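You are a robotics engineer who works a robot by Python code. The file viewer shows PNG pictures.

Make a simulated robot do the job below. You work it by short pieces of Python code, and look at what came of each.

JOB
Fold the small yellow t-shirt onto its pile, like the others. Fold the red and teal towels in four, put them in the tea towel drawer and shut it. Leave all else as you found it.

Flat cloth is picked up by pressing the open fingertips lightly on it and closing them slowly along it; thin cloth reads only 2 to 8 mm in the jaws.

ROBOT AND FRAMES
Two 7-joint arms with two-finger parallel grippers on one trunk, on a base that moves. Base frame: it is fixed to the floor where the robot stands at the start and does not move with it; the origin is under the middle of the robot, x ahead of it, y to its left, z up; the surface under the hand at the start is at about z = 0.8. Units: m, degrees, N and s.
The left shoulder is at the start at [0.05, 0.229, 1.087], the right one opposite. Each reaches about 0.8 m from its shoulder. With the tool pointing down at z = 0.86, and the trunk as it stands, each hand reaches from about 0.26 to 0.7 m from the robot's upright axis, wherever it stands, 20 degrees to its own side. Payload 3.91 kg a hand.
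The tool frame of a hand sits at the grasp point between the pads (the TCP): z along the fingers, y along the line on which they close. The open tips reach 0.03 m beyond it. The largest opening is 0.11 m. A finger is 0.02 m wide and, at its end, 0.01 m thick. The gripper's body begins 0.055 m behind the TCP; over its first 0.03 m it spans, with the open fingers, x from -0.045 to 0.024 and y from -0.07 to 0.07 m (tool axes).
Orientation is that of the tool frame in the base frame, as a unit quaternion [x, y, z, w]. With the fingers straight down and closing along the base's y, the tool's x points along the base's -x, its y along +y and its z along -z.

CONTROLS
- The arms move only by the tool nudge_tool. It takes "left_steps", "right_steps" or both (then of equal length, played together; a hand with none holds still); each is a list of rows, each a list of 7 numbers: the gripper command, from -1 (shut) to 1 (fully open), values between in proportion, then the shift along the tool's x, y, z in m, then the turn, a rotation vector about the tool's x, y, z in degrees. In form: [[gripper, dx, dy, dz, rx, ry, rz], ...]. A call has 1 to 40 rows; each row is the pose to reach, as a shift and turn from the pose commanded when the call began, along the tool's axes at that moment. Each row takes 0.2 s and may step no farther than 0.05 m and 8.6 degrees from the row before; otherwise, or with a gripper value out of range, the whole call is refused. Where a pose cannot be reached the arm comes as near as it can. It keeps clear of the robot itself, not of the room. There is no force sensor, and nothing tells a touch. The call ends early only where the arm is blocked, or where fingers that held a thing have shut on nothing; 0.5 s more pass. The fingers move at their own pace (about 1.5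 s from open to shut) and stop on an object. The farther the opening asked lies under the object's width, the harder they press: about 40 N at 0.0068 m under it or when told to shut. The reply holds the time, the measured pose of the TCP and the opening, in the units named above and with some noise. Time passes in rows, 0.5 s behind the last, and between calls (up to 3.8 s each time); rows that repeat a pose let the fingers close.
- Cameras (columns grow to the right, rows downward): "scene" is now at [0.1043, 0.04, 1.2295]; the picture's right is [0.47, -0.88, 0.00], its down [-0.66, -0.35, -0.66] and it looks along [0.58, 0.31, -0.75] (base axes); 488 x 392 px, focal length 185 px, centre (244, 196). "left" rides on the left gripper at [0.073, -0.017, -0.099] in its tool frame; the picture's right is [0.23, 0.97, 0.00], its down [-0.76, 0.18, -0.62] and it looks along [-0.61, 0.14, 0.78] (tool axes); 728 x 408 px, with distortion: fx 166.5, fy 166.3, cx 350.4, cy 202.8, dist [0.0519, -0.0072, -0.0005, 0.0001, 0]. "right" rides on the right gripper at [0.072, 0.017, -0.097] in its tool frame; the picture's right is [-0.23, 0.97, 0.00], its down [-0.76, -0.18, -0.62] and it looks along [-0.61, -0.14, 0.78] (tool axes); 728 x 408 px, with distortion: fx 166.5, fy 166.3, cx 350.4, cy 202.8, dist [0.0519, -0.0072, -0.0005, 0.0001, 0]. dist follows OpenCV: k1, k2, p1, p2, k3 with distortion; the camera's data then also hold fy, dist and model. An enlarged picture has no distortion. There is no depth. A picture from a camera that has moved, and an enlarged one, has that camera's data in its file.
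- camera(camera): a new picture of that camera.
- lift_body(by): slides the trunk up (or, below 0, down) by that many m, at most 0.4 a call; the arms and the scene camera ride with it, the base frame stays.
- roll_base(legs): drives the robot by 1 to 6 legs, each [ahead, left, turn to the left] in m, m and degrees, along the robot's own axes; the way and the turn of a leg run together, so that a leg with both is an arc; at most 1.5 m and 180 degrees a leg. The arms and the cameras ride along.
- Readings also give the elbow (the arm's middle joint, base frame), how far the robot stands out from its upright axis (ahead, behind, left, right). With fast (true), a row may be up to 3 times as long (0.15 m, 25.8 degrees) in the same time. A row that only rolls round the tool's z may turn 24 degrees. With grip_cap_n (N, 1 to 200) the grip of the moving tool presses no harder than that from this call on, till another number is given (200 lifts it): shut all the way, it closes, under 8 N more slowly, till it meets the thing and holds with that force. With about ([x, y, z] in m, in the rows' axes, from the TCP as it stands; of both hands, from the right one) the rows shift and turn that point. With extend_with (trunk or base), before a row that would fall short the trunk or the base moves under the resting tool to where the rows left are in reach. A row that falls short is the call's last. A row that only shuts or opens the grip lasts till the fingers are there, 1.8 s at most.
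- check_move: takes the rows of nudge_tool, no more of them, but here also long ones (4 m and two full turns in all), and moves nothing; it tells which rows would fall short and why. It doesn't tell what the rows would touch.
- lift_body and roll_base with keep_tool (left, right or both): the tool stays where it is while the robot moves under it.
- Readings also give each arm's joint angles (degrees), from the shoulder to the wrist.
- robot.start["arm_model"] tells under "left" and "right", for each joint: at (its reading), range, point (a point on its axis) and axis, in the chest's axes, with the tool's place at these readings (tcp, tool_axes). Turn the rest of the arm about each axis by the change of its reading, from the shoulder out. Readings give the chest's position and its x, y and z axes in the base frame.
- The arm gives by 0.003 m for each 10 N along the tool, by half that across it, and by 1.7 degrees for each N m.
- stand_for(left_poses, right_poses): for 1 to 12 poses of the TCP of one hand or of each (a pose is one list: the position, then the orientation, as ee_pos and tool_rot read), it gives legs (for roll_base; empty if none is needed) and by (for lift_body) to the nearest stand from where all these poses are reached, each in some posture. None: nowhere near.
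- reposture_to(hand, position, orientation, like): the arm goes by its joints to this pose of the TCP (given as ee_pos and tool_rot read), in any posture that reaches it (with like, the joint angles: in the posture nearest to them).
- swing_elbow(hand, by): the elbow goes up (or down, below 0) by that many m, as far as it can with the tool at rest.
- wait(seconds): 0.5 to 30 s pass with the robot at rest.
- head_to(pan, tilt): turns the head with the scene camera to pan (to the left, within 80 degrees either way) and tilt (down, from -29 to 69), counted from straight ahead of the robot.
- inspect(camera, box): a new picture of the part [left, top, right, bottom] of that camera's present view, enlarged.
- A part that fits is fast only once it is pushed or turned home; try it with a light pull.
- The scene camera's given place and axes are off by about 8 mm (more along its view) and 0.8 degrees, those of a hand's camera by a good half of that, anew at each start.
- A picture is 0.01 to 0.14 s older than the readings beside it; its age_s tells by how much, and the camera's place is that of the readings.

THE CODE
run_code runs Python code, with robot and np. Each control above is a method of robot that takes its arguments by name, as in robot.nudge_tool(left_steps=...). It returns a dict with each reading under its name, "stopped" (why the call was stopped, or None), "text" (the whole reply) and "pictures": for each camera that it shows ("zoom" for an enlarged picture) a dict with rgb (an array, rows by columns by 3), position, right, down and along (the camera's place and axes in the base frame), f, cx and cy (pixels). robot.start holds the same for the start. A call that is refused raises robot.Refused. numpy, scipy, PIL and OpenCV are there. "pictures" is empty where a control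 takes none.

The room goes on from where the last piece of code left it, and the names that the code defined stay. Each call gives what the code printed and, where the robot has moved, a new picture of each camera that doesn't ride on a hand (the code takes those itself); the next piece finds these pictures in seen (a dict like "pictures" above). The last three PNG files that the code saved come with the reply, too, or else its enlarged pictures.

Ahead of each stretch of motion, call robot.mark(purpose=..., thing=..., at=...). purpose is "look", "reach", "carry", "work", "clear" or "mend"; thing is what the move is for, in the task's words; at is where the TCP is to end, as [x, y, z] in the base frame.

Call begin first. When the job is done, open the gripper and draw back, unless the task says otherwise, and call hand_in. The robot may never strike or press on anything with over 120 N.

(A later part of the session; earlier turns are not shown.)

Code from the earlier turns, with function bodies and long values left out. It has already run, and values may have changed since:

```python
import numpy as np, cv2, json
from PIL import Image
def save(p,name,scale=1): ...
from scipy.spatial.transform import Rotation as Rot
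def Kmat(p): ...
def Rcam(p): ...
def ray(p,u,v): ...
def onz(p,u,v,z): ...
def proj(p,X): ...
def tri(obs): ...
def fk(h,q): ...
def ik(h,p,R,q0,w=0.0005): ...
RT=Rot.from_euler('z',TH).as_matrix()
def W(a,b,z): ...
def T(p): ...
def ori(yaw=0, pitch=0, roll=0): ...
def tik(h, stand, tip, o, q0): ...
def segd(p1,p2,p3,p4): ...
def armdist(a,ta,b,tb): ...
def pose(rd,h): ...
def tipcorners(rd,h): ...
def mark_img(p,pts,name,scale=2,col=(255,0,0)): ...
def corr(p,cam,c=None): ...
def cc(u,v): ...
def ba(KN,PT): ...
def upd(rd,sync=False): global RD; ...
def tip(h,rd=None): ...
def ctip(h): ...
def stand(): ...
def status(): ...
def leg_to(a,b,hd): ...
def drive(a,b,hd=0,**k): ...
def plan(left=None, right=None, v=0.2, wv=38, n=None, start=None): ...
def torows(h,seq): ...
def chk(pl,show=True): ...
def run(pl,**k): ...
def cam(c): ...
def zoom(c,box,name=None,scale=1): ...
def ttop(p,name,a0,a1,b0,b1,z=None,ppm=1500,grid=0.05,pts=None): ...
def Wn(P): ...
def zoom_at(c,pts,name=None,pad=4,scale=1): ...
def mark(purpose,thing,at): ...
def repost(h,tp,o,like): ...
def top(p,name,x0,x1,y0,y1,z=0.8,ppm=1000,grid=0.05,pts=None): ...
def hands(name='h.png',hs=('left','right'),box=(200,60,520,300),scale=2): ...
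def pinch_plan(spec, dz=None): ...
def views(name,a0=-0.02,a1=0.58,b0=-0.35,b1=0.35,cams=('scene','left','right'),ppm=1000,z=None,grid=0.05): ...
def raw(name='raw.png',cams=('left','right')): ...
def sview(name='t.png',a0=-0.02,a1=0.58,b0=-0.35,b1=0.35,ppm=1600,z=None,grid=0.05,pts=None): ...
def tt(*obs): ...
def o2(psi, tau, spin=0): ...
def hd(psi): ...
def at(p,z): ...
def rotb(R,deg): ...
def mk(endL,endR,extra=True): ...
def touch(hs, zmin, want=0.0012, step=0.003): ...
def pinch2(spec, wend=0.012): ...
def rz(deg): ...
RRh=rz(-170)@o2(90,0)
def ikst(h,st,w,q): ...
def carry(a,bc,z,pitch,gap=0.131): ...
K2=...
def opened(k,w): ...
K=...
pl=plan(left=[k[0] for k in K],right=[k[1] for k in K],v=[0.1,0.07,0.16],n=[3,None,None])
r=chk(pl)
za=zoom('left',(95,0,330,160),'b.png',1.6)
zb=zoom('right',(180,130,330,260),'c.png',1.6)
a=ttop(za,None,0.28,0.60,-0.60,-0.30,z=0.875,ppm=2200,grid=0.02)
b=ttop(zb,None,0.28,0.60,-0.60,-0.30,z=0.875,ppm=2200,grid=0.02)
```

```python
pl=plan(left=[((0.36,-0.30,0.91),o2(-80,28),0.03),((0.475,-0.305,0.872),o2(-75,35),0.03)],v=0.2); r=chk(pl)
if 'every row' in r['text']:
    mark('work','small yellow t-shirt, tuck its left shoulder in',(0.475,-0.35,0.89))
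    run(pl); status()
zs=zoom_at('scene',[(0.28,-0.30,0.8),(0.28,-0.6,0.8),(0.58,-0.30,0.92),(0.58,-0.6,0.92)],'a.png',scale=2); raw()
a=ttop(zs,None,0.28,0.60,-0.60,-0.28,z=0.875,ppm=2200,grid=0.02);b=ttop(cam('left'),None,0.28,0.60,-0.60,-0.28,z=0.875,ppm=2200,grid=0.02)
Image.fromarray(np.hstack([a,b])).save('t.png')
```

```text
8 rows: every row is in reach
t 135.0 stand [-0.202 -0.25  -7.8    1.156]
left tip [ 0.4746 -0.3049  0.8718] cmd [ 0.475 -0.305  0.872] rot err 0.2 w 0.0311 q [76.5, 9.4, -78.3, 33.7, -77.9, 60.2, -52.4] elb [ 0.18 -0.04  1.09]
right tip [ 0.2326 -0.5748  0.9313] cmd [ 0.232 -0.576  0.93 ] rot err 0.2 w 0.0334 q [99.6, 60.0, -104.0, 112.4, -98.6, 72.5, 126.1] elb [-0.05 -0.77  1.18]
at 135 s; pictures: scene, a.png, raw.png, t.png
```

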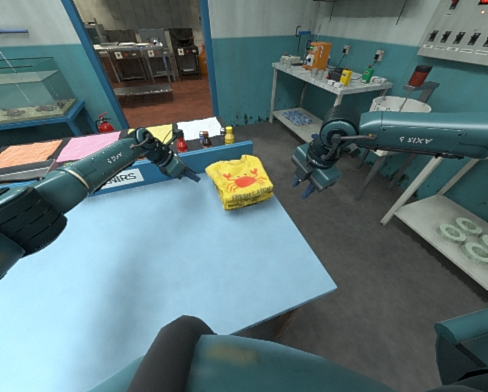

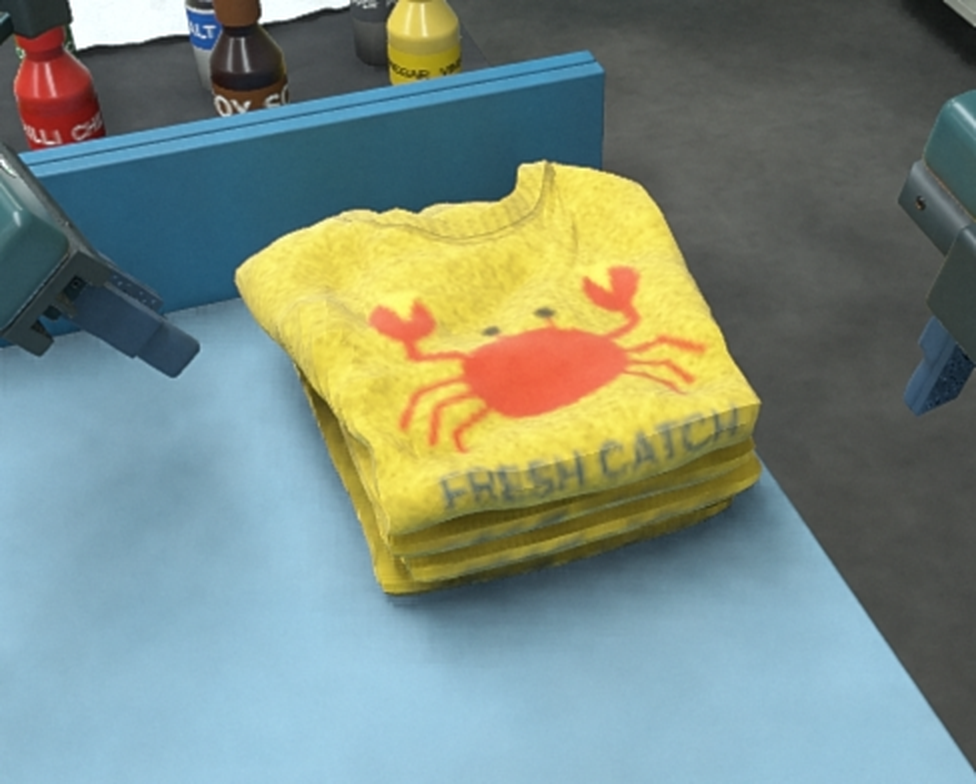

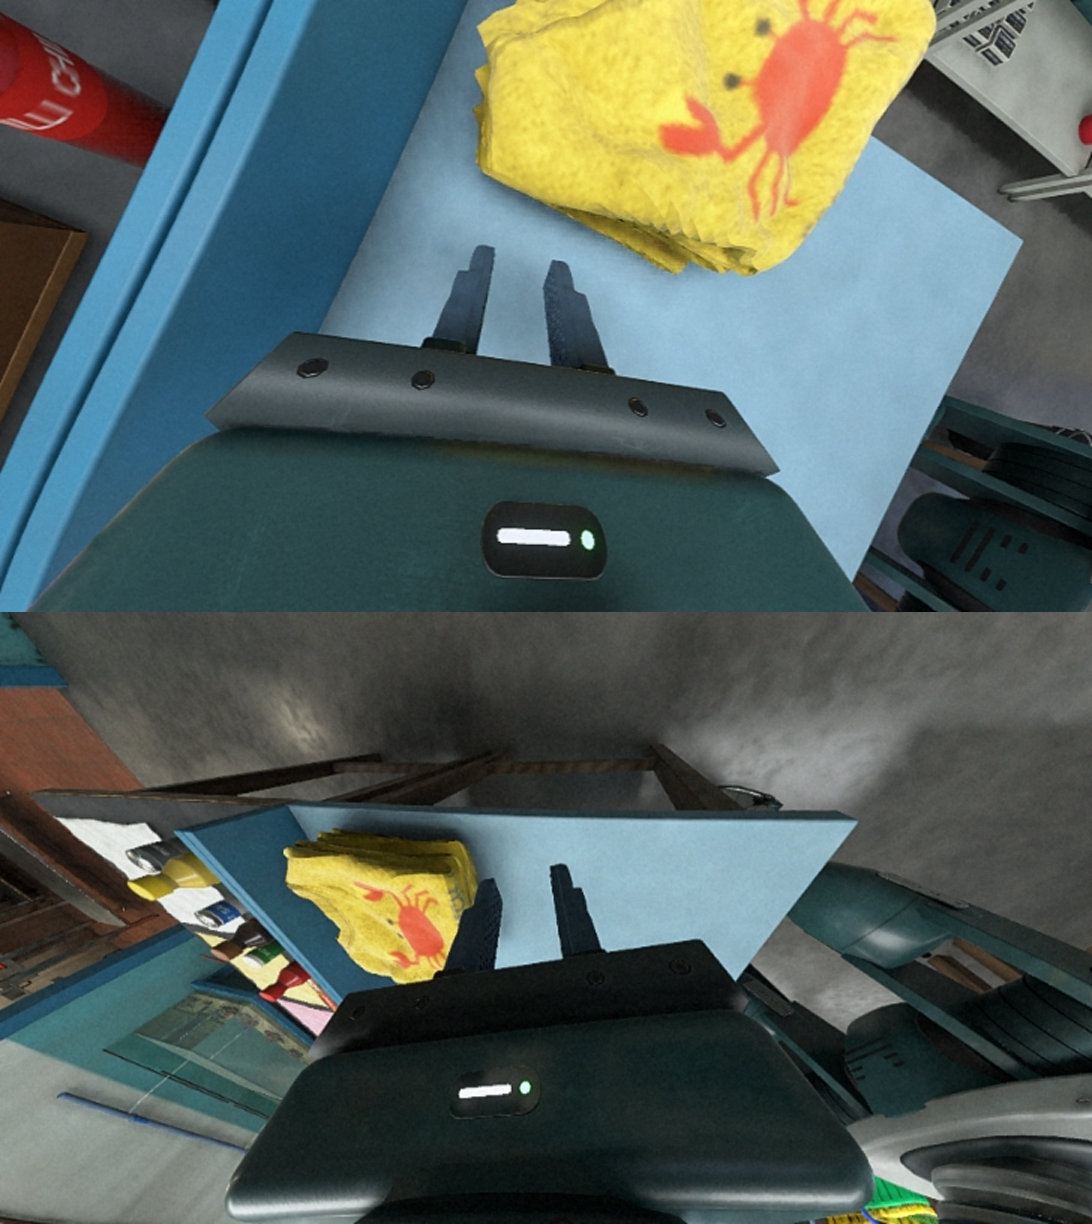

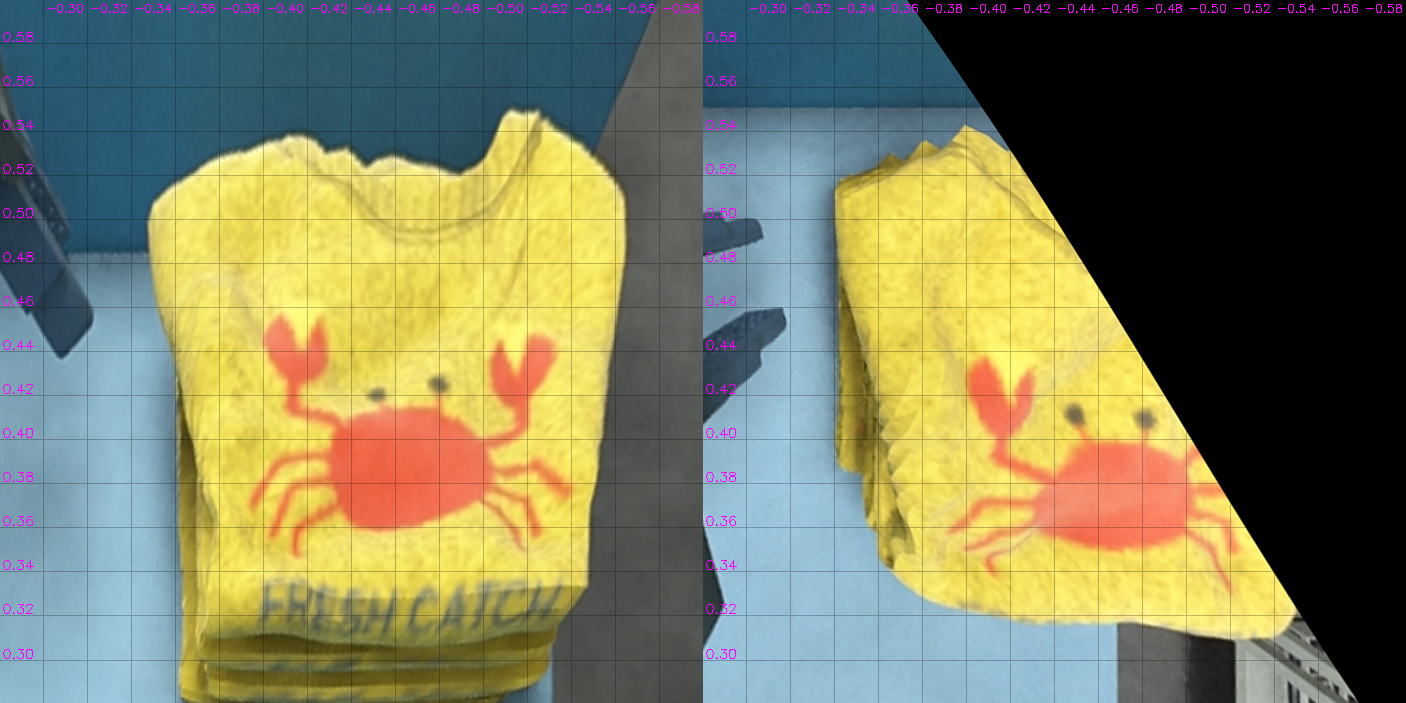

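```python
print(tt((zs,237/2,272/2),(cam('left'),480/1.5,168/1.5)))
def rota(R,deg): return RT@Rot.from_euler('x',deg,degrees=True).as_matrix()@RT.T@R
oRr=rota(rotb(RRh,33),15); oLl=o2(-82,30)
pl=plan(left=[((0.478,-0.312,0.87),o2(-78,33),0.03),((0.48,-0.325,0.866),oLl,0.03),((0.48,-0.358,0.867),oLl,0.03)],
        right=[((0.40,-0.605,0.90),oRr,0.02),((0.485,-0.595,0.870),oRr,0.02),((0.485,-0.563,0.870),oRr,0.02)],v=[0.22,0.16,0.045]); r=chk(pl)
if 'every row' in r['text']:
    run(pl); status()
zs=zoom_at('scene',[(0.28,-0.30,0.8),(0.28,-0.6,0.8),(0.58,-0.30,0.92),(0.58,-0.6,0.92)],'a.png',scale=2); raw()
a=ttop(zs,None,0.28,0.60,-0.60,-0.28,z=0.875,ppm=2200,grid=0.02);b=ttop(cam('left'),None,0.28,0.60,-0.60,-0.28,z=0.875,ppm=2200,grid=0.02)
Image.fromarray(np.hstack([a,b])).save('t.png')
```

```text
(array([ 0.5185, -0.3486,  0.8636]), [0.0031, 0.0031])
11 rows: left hand would fall short: row 6, 7, 8, 9, 10, 11 (row 6: the arm is stretched; short by 0.006 m and 2.0 degrees; no clear posture reaches the last pose from here; it does with the base 0.1 m ahead and 0.0 to the left; it does with the tool turned by [6.0, -25.0, 15.0] degrees about the base axes; with extend_with the robot looks for a place from which the rows are in reach)
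at 135 s; pictures: scene, a.png, raw.png, t.png
```

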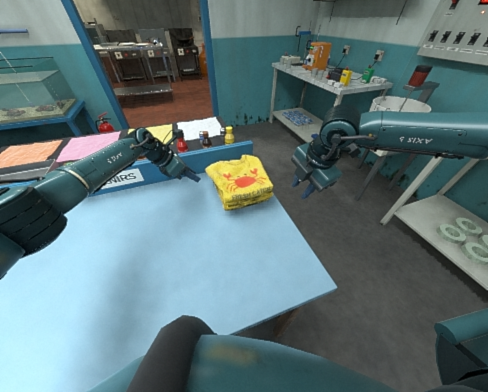

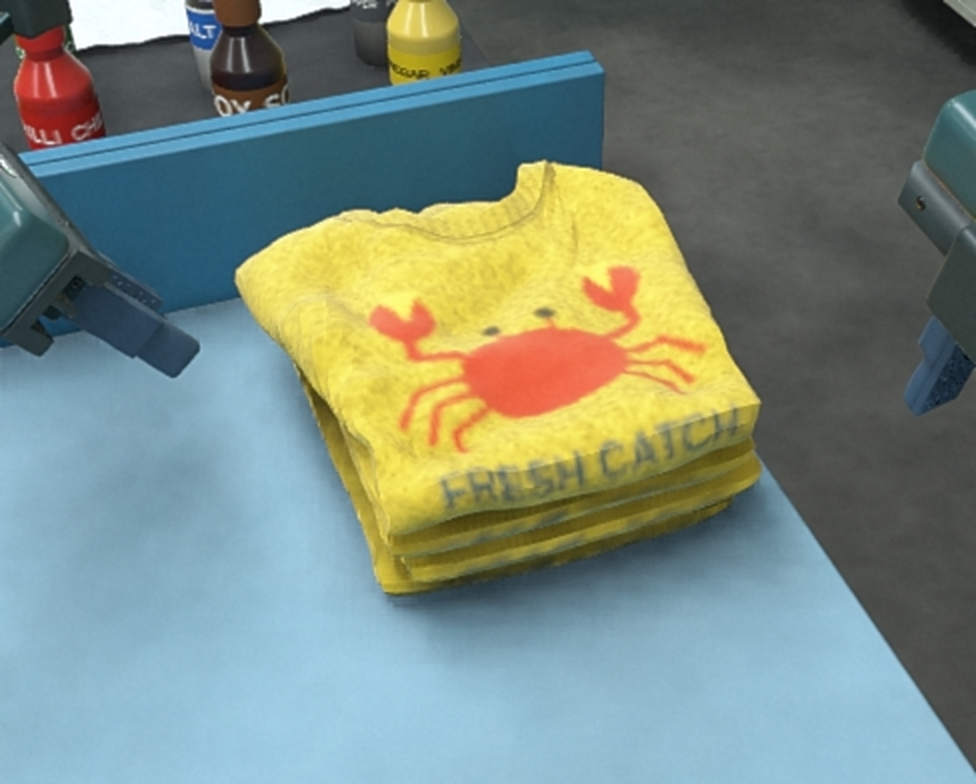

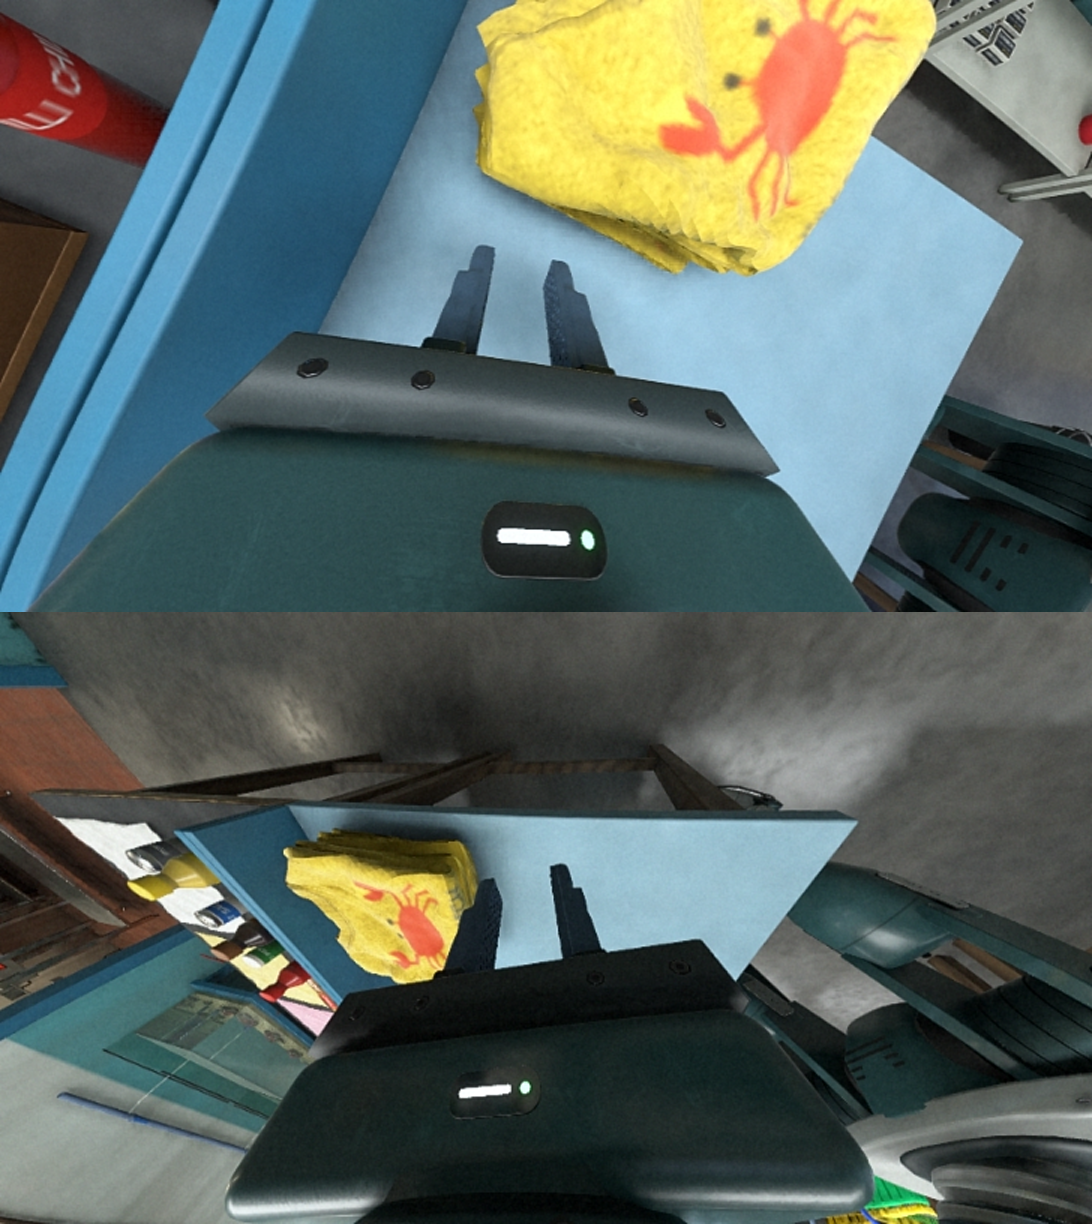

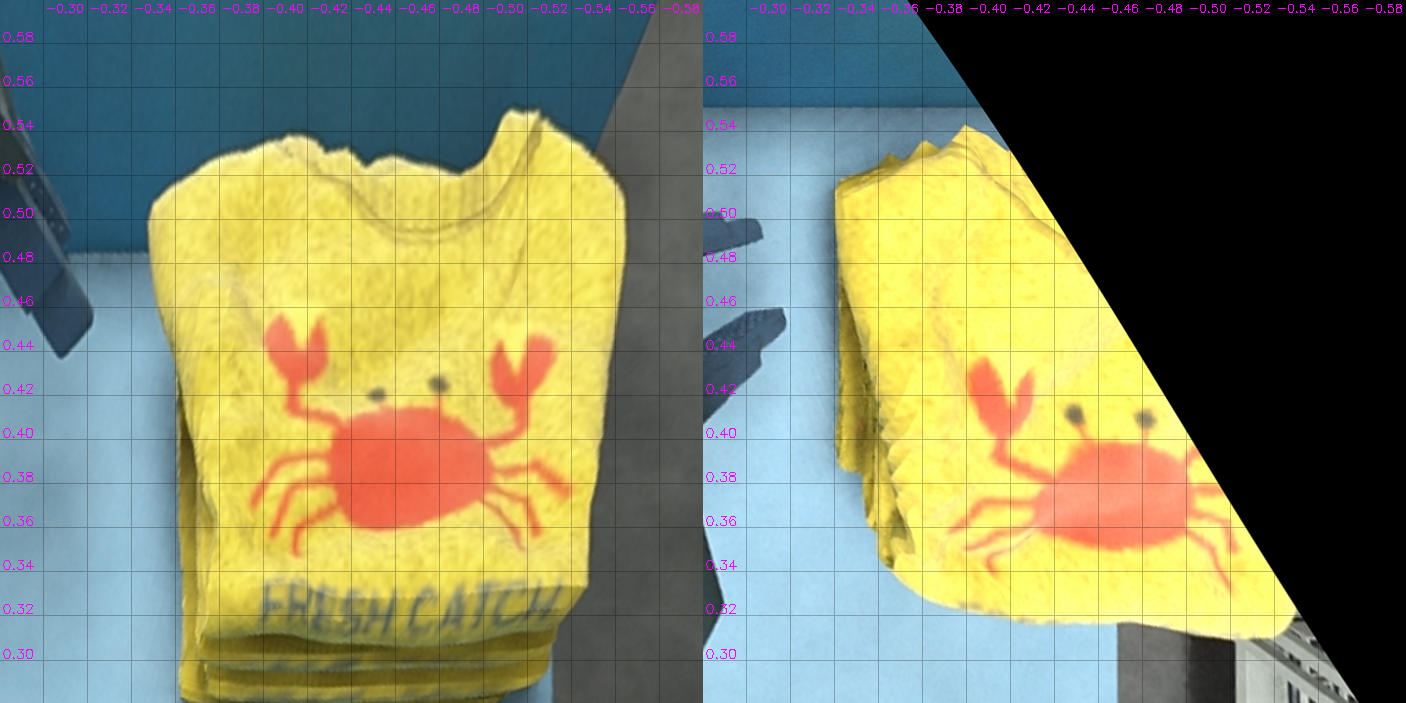

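```python
oLl=o2(-58,40)
pl=plan(left=[((0.485,-0.31,0.868),o2(-64,39),0.02),((0.49,-0.32,0.862),oLl,0.02),((0.49,-0.353,0.862),oLl,0.02)],
        right=[((0.40,-0.605,0.90),oRr,0.02),((0.485,-0.595,0.870),oRr,0.02),((0.485,-0.565,0.870),oRr,0.02)],v=[0.22,0.16,0.045]); r=chk(pl)
if 'every row' in r['text']:
    run(pl); status()
    zs=zoom_at('scene',[(0.28,-0.30,0.8),(0.28,-0.6,0.8),(0.58,-0.30,0.92),(0.58,-0.6,0.92)],'a.png',scale=2); raw()
    a=ttop(zs,None,0.28,0.60,-0.60,-0.28,z=0.875,ppm=2200,grid=0.02);b=ttop(cam('left'),None,0.28,0.60,-0.60,-0.28,z=0.875,ppm=2200,grid=0.02)
    Image.fromarray(np.hstack([a,b])).save('t.png')
```

```text
11 rows: every row is in reach
t 137.7 stand [-0.202 -0.25  -7.8    1.157]
left tip [ 0.489  -0.3534  0.8616] cmd [ 0.49  -0.353  0.862] rot err 0.3 w 0.0199 q [75.0, 6.8, -83.1, 38.9, -86.5, 44.2, -26.2] elb [ 0.18 -0.06  1.08]
right tip [ 0.486  -0.5643  0.872 ] cmd [ 0.485 -0.565  0.87 ] rot err 0.2 w 0.0204 q [80.7, 27.9, -93.7, 46.7, -81.5, 43.3, 91.1] elb [ 0.07 -0.65  1.11]
at 138 s; pictures: scene, a.png, raw.png, t.png
```

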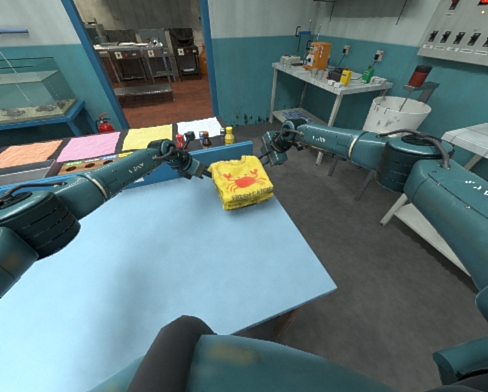

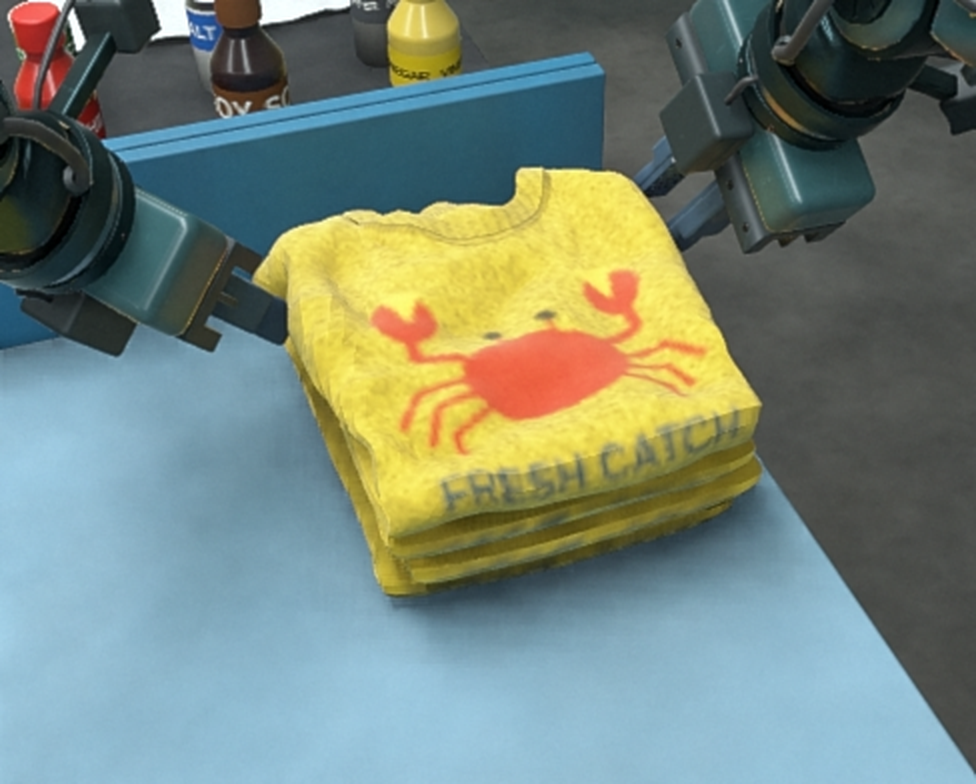

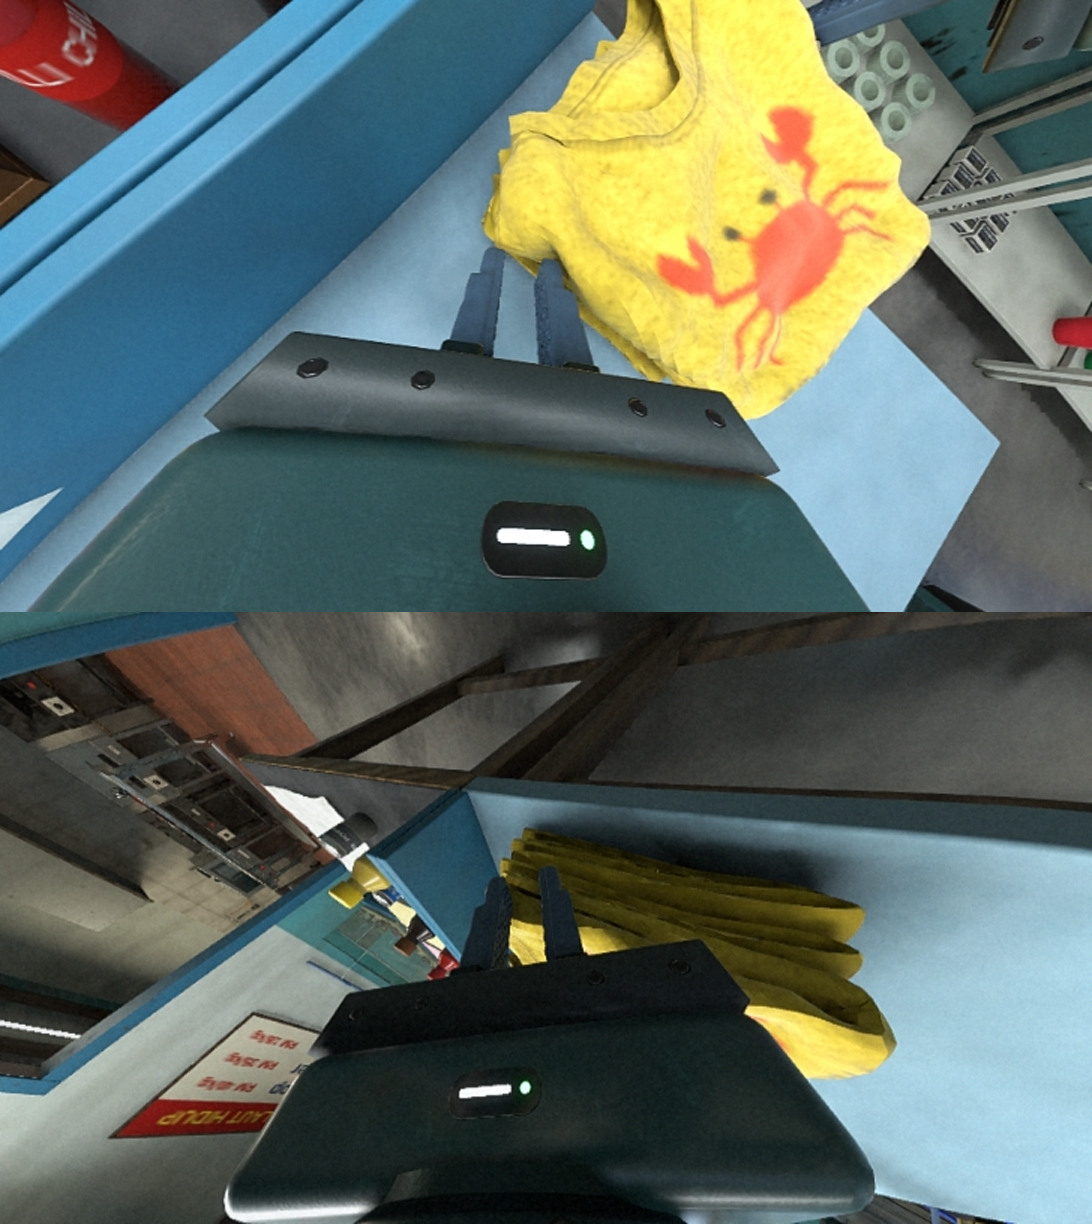

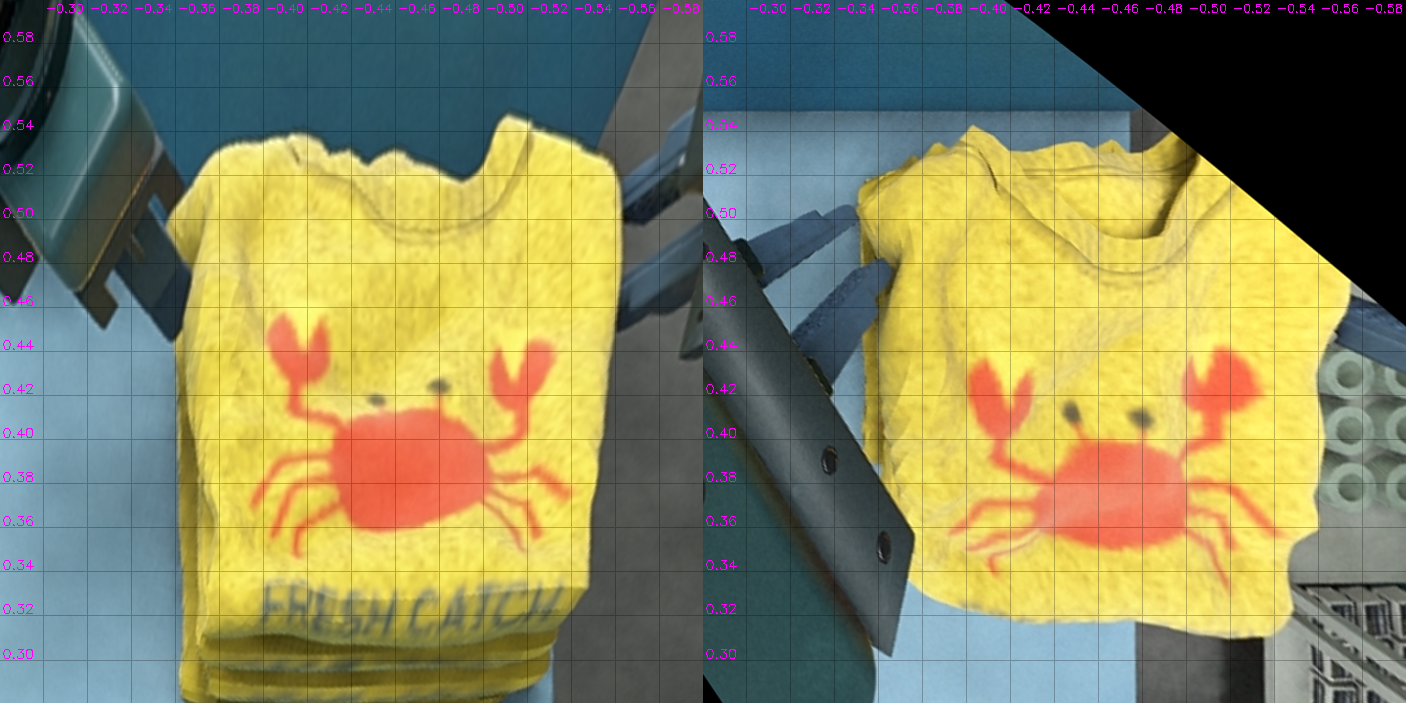

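```python
pl=plan(left=[((0.475,-0.315,0.866),oLl,0.02),((0.36,-0.20,0.95),o2(-50,28),0.03),((0.24,-0.06,1.0),o2(-40,15),0.04)],
        right=[((0.485,-0.595,0.88),oRr,0.02),((0.38,-0.61,0.96),rotb(o2(-45,0),22),0.03),((0.24,-0.54,1.0),o2(0,12),0.04)],v=[0.1,0.25,0.25]); r=chk(pl)
if 'every row' in r['text']:
    mark('clear','small yellow t-shirt, on its pile',(0.24,-0.06,1.03))
    run(pl); status()
    zs=zoom_at('scene',[(0.28,-0.30,0.8),(0.28,-0.6,0.8),(0.58,-0.30,0.92),(0.58,-0.6,0.92)],'a.png',scale=2); raw()
    ttop(zs,'t.png',0.28,0.60,-0.60,-0.28,z=0.878,ppm=2200,grid=0.02)
```

```text
16 rows: every row is in reach
t 141.5 stand [-0.202 -0.25  -7.8    1.157]
left tip [ 0.24   -0.0606  1.0001] cmd [ 0.24 -0.06  1.  ] rot err 0.3 w 0.0391 q [99.6, 69.6, -89.7, 123.5, -87.9, 81.9, 22.2] elb [0.04 0.23 1.18]
right tip [ 0.24   -0.5397  1.001 ] cmd [ 0.24 -0.54  1.  ] rot err 0.3 w 0.0403 q [107.5, 52.7, -101.0, 108.6, -87.8, 81.4, 47.6] elb [-0.02 -0.75  1.21]
at 141 s; pictures: scene, a.png, raw.png, t.png
```

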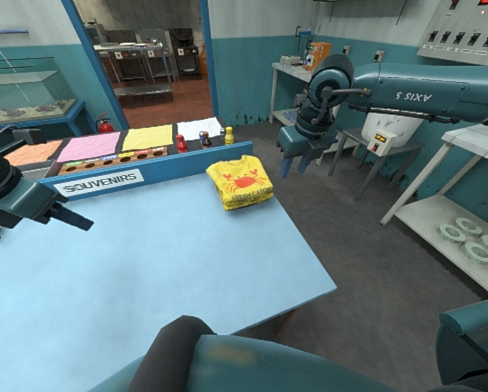

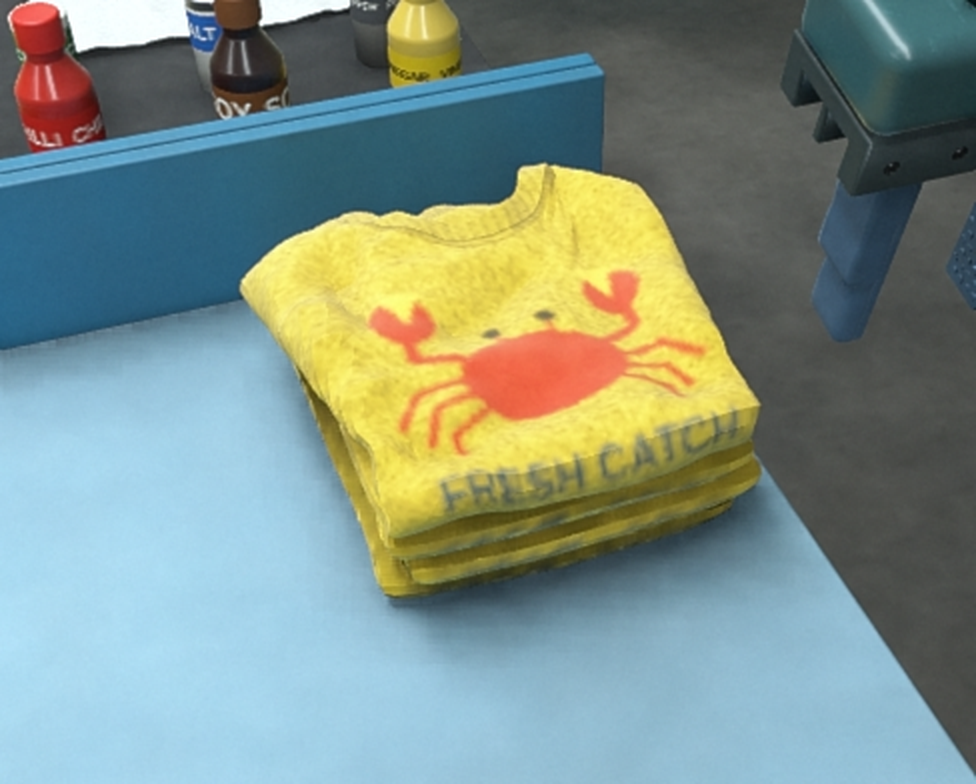

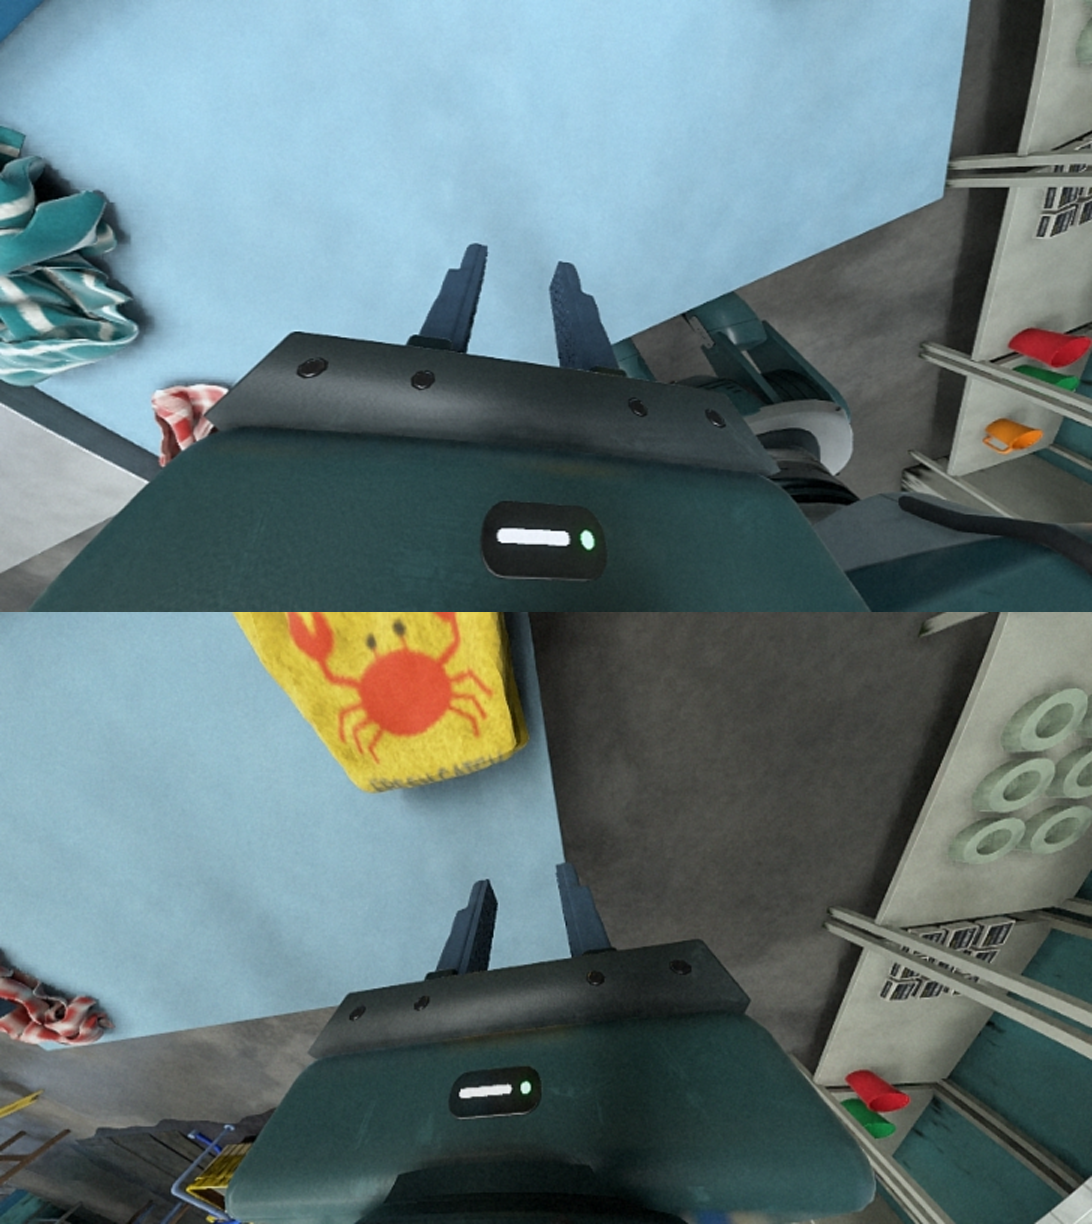

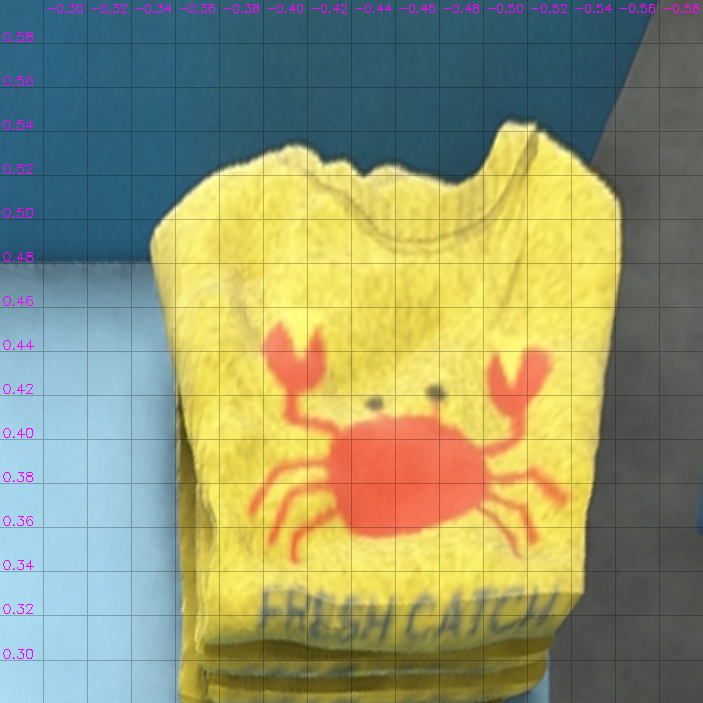

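```python
Rc=cam('right')
for n,s,r_ in [('eyeL',(491,334),(372,641)),('eyeR',(544,315),(400,629)),('legL',(466,453),(377,761)),('legR',(692,385),(480,735)),('leg1L',(403,430),(342,741)),('leg1R',(703,352),(491,694))]:
    print(n,tt((zs,s[0]/2,s[1]/2),(Rc,r_[0]/1.5,(r_[1]-612)/1.5)))
mark('reach','red towel',(0.2,0.45,0.95))
drive(-0.21,0.12,0); upd(robot.head_to(pan=35,tilt=55),sync=True); status()
```

```text
eyeL (array([ 0.4131, -0.4512,  0.8782]), [0.002, 0.002])
eyeR (array([ 0.4119, -0.4768,  0.8832]), [0.0021, 0.0021])
legL (array([ 0.3424, -0.416 ,  0.8783]), [0.0013, 0.0013])
legR (array([ 0.3385, -0.5171,  0.8898]), [0.0014, 0.0014])
leg1L (array([ 0.3616, -0.3944,  0.8812]), [0.0015, 0.0015])
leg1R (array([ 0.3619, -0.5333,  0.8854]), [0.0013, 0.0013])
t 146.9 stand [-0.213  0.118  0.     1.157]
left tip [0.2014 0.3711 0.9997] cmd [0.2014 0.3711 0.9997] rot err 0.0 w 0.0391 q [99.6, 69.5, -89.7, 123.5, -87.9, 82.0, 22.2] elb [-0.04  0.63  1.18]
right tip [ 0.2674 -0.104   1.0016] cmd [ 0.2674 -0.104   1.0016] rot err 0.0 w 0.0403 q [107.5, 52.6, -100.9, 108.4, -87.7, 81.4, 47.4] elb [ 0.03 -0.34  1.21]
at 147 s; pictures: scene
```

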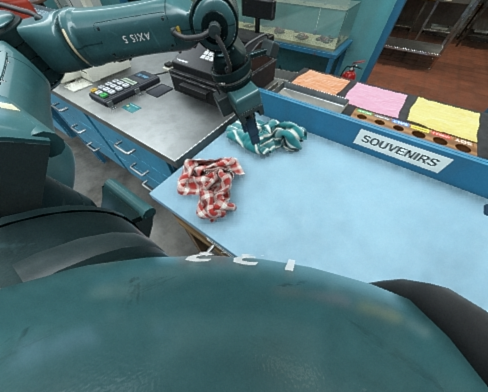

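```python
zr1=zoom('scene',[168,150,258,226],'a.png',2.5); raw()
zt1=zoom('scene',[220,105,315,165],'b.png',2.5)
```

```text
at 147 s; pictures: a.png, raw.png, b.png
```

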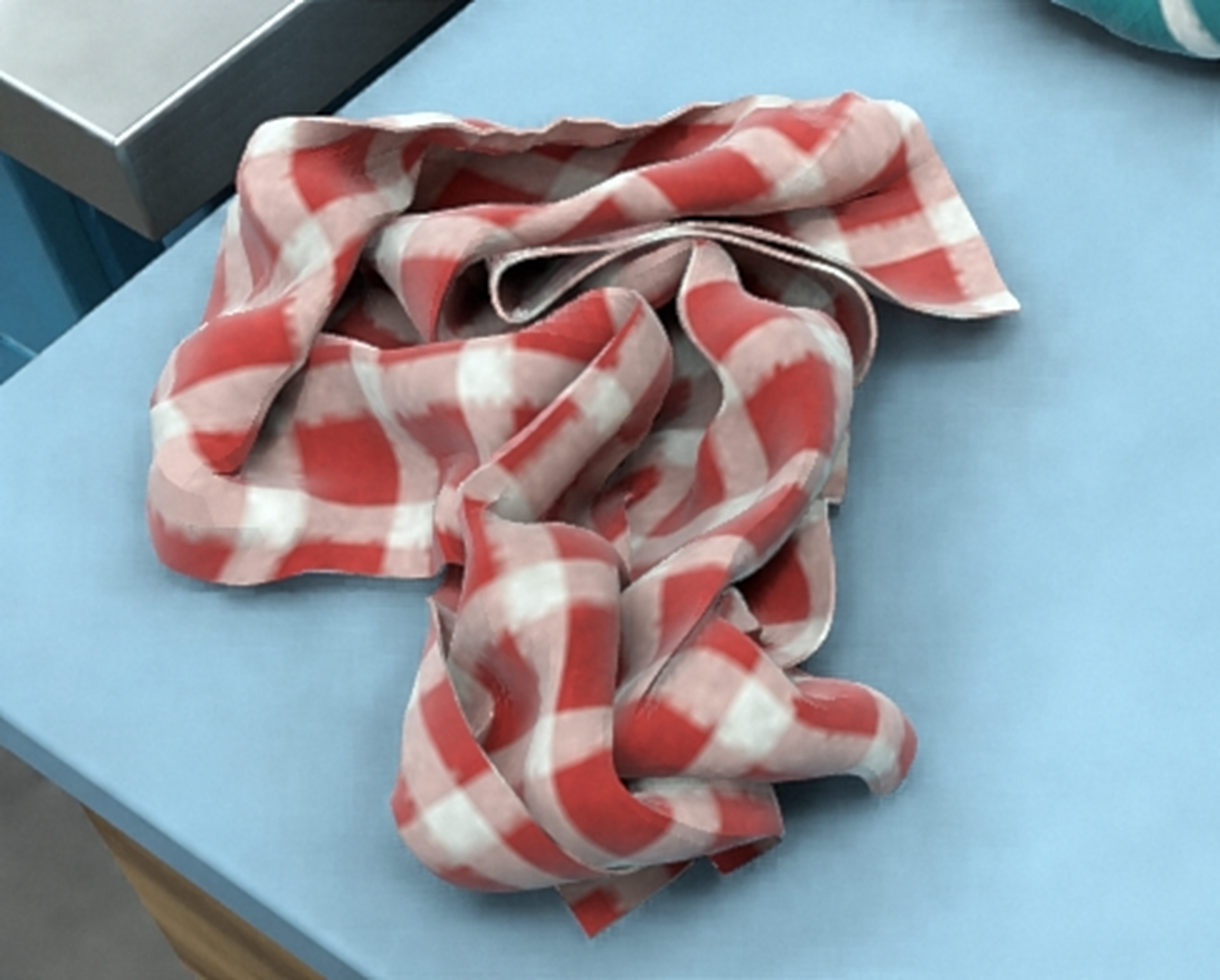

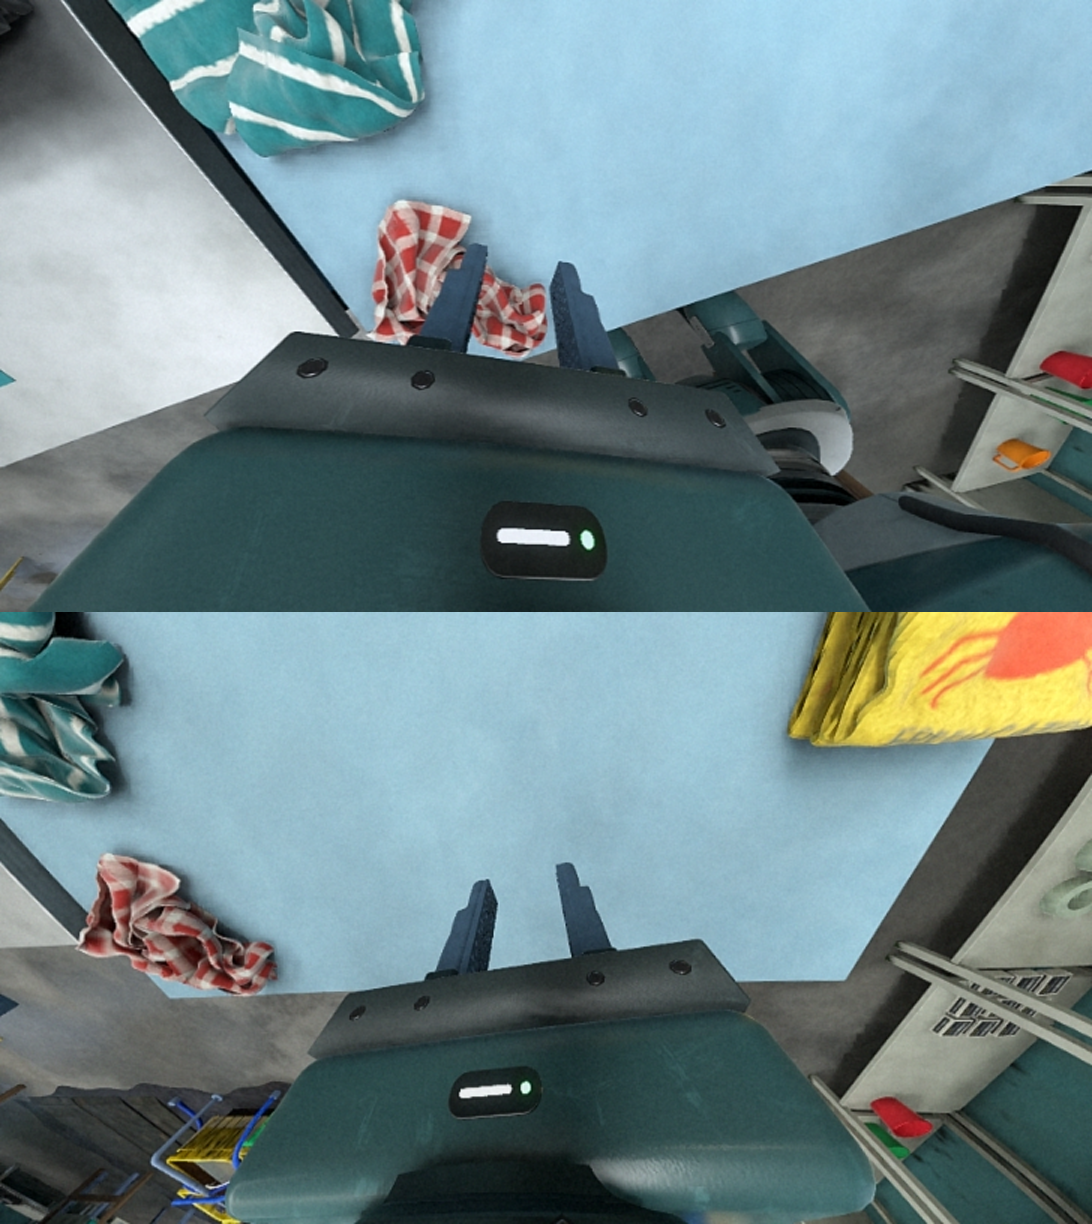

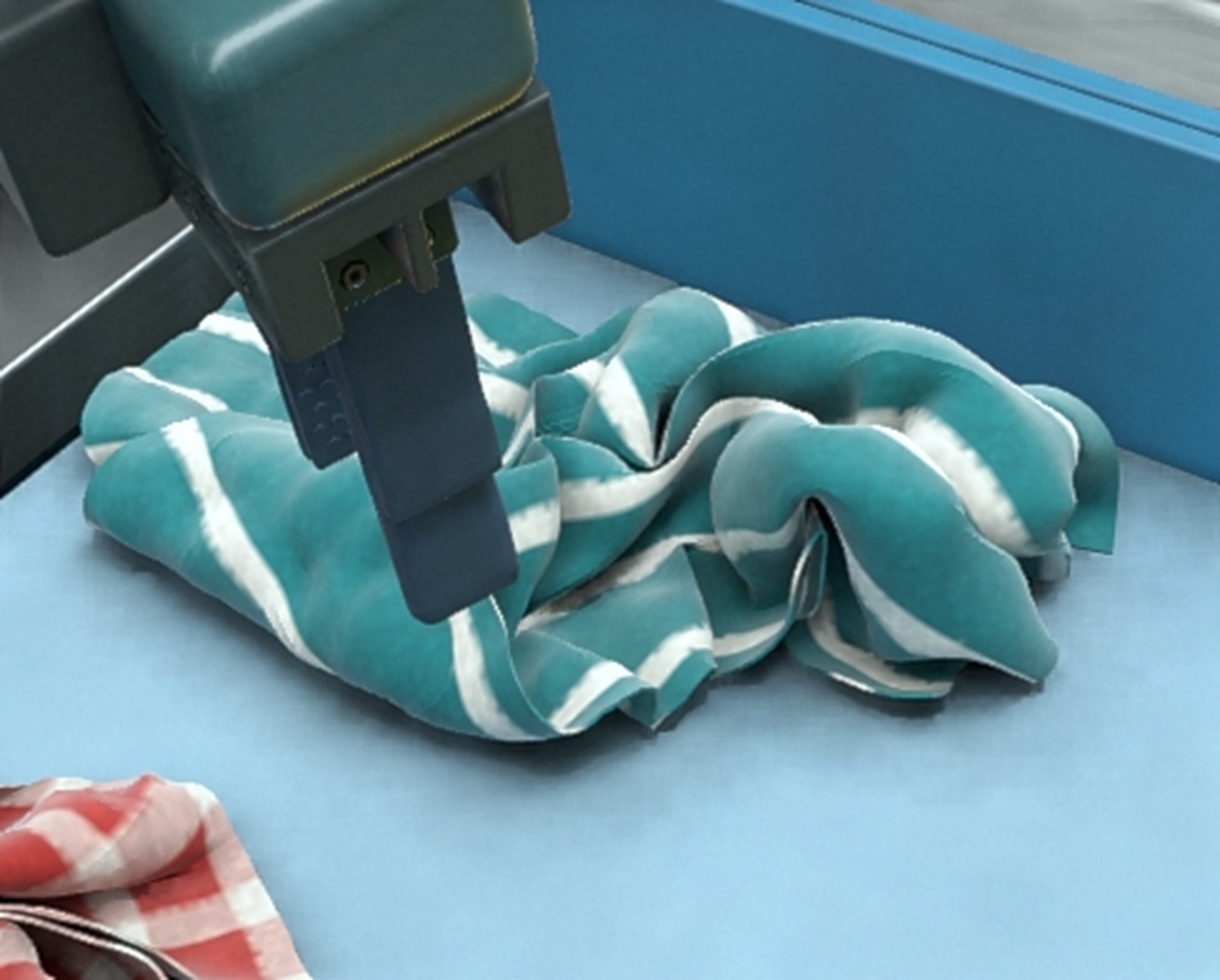

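```python
za=zoom('left',(235,120,385,245),'b.png',1.6); zb=zoom('right',(40,150,200,265),'c.png',1.6)
```

```text
at 147 s; pictures: b.png, c.png
```

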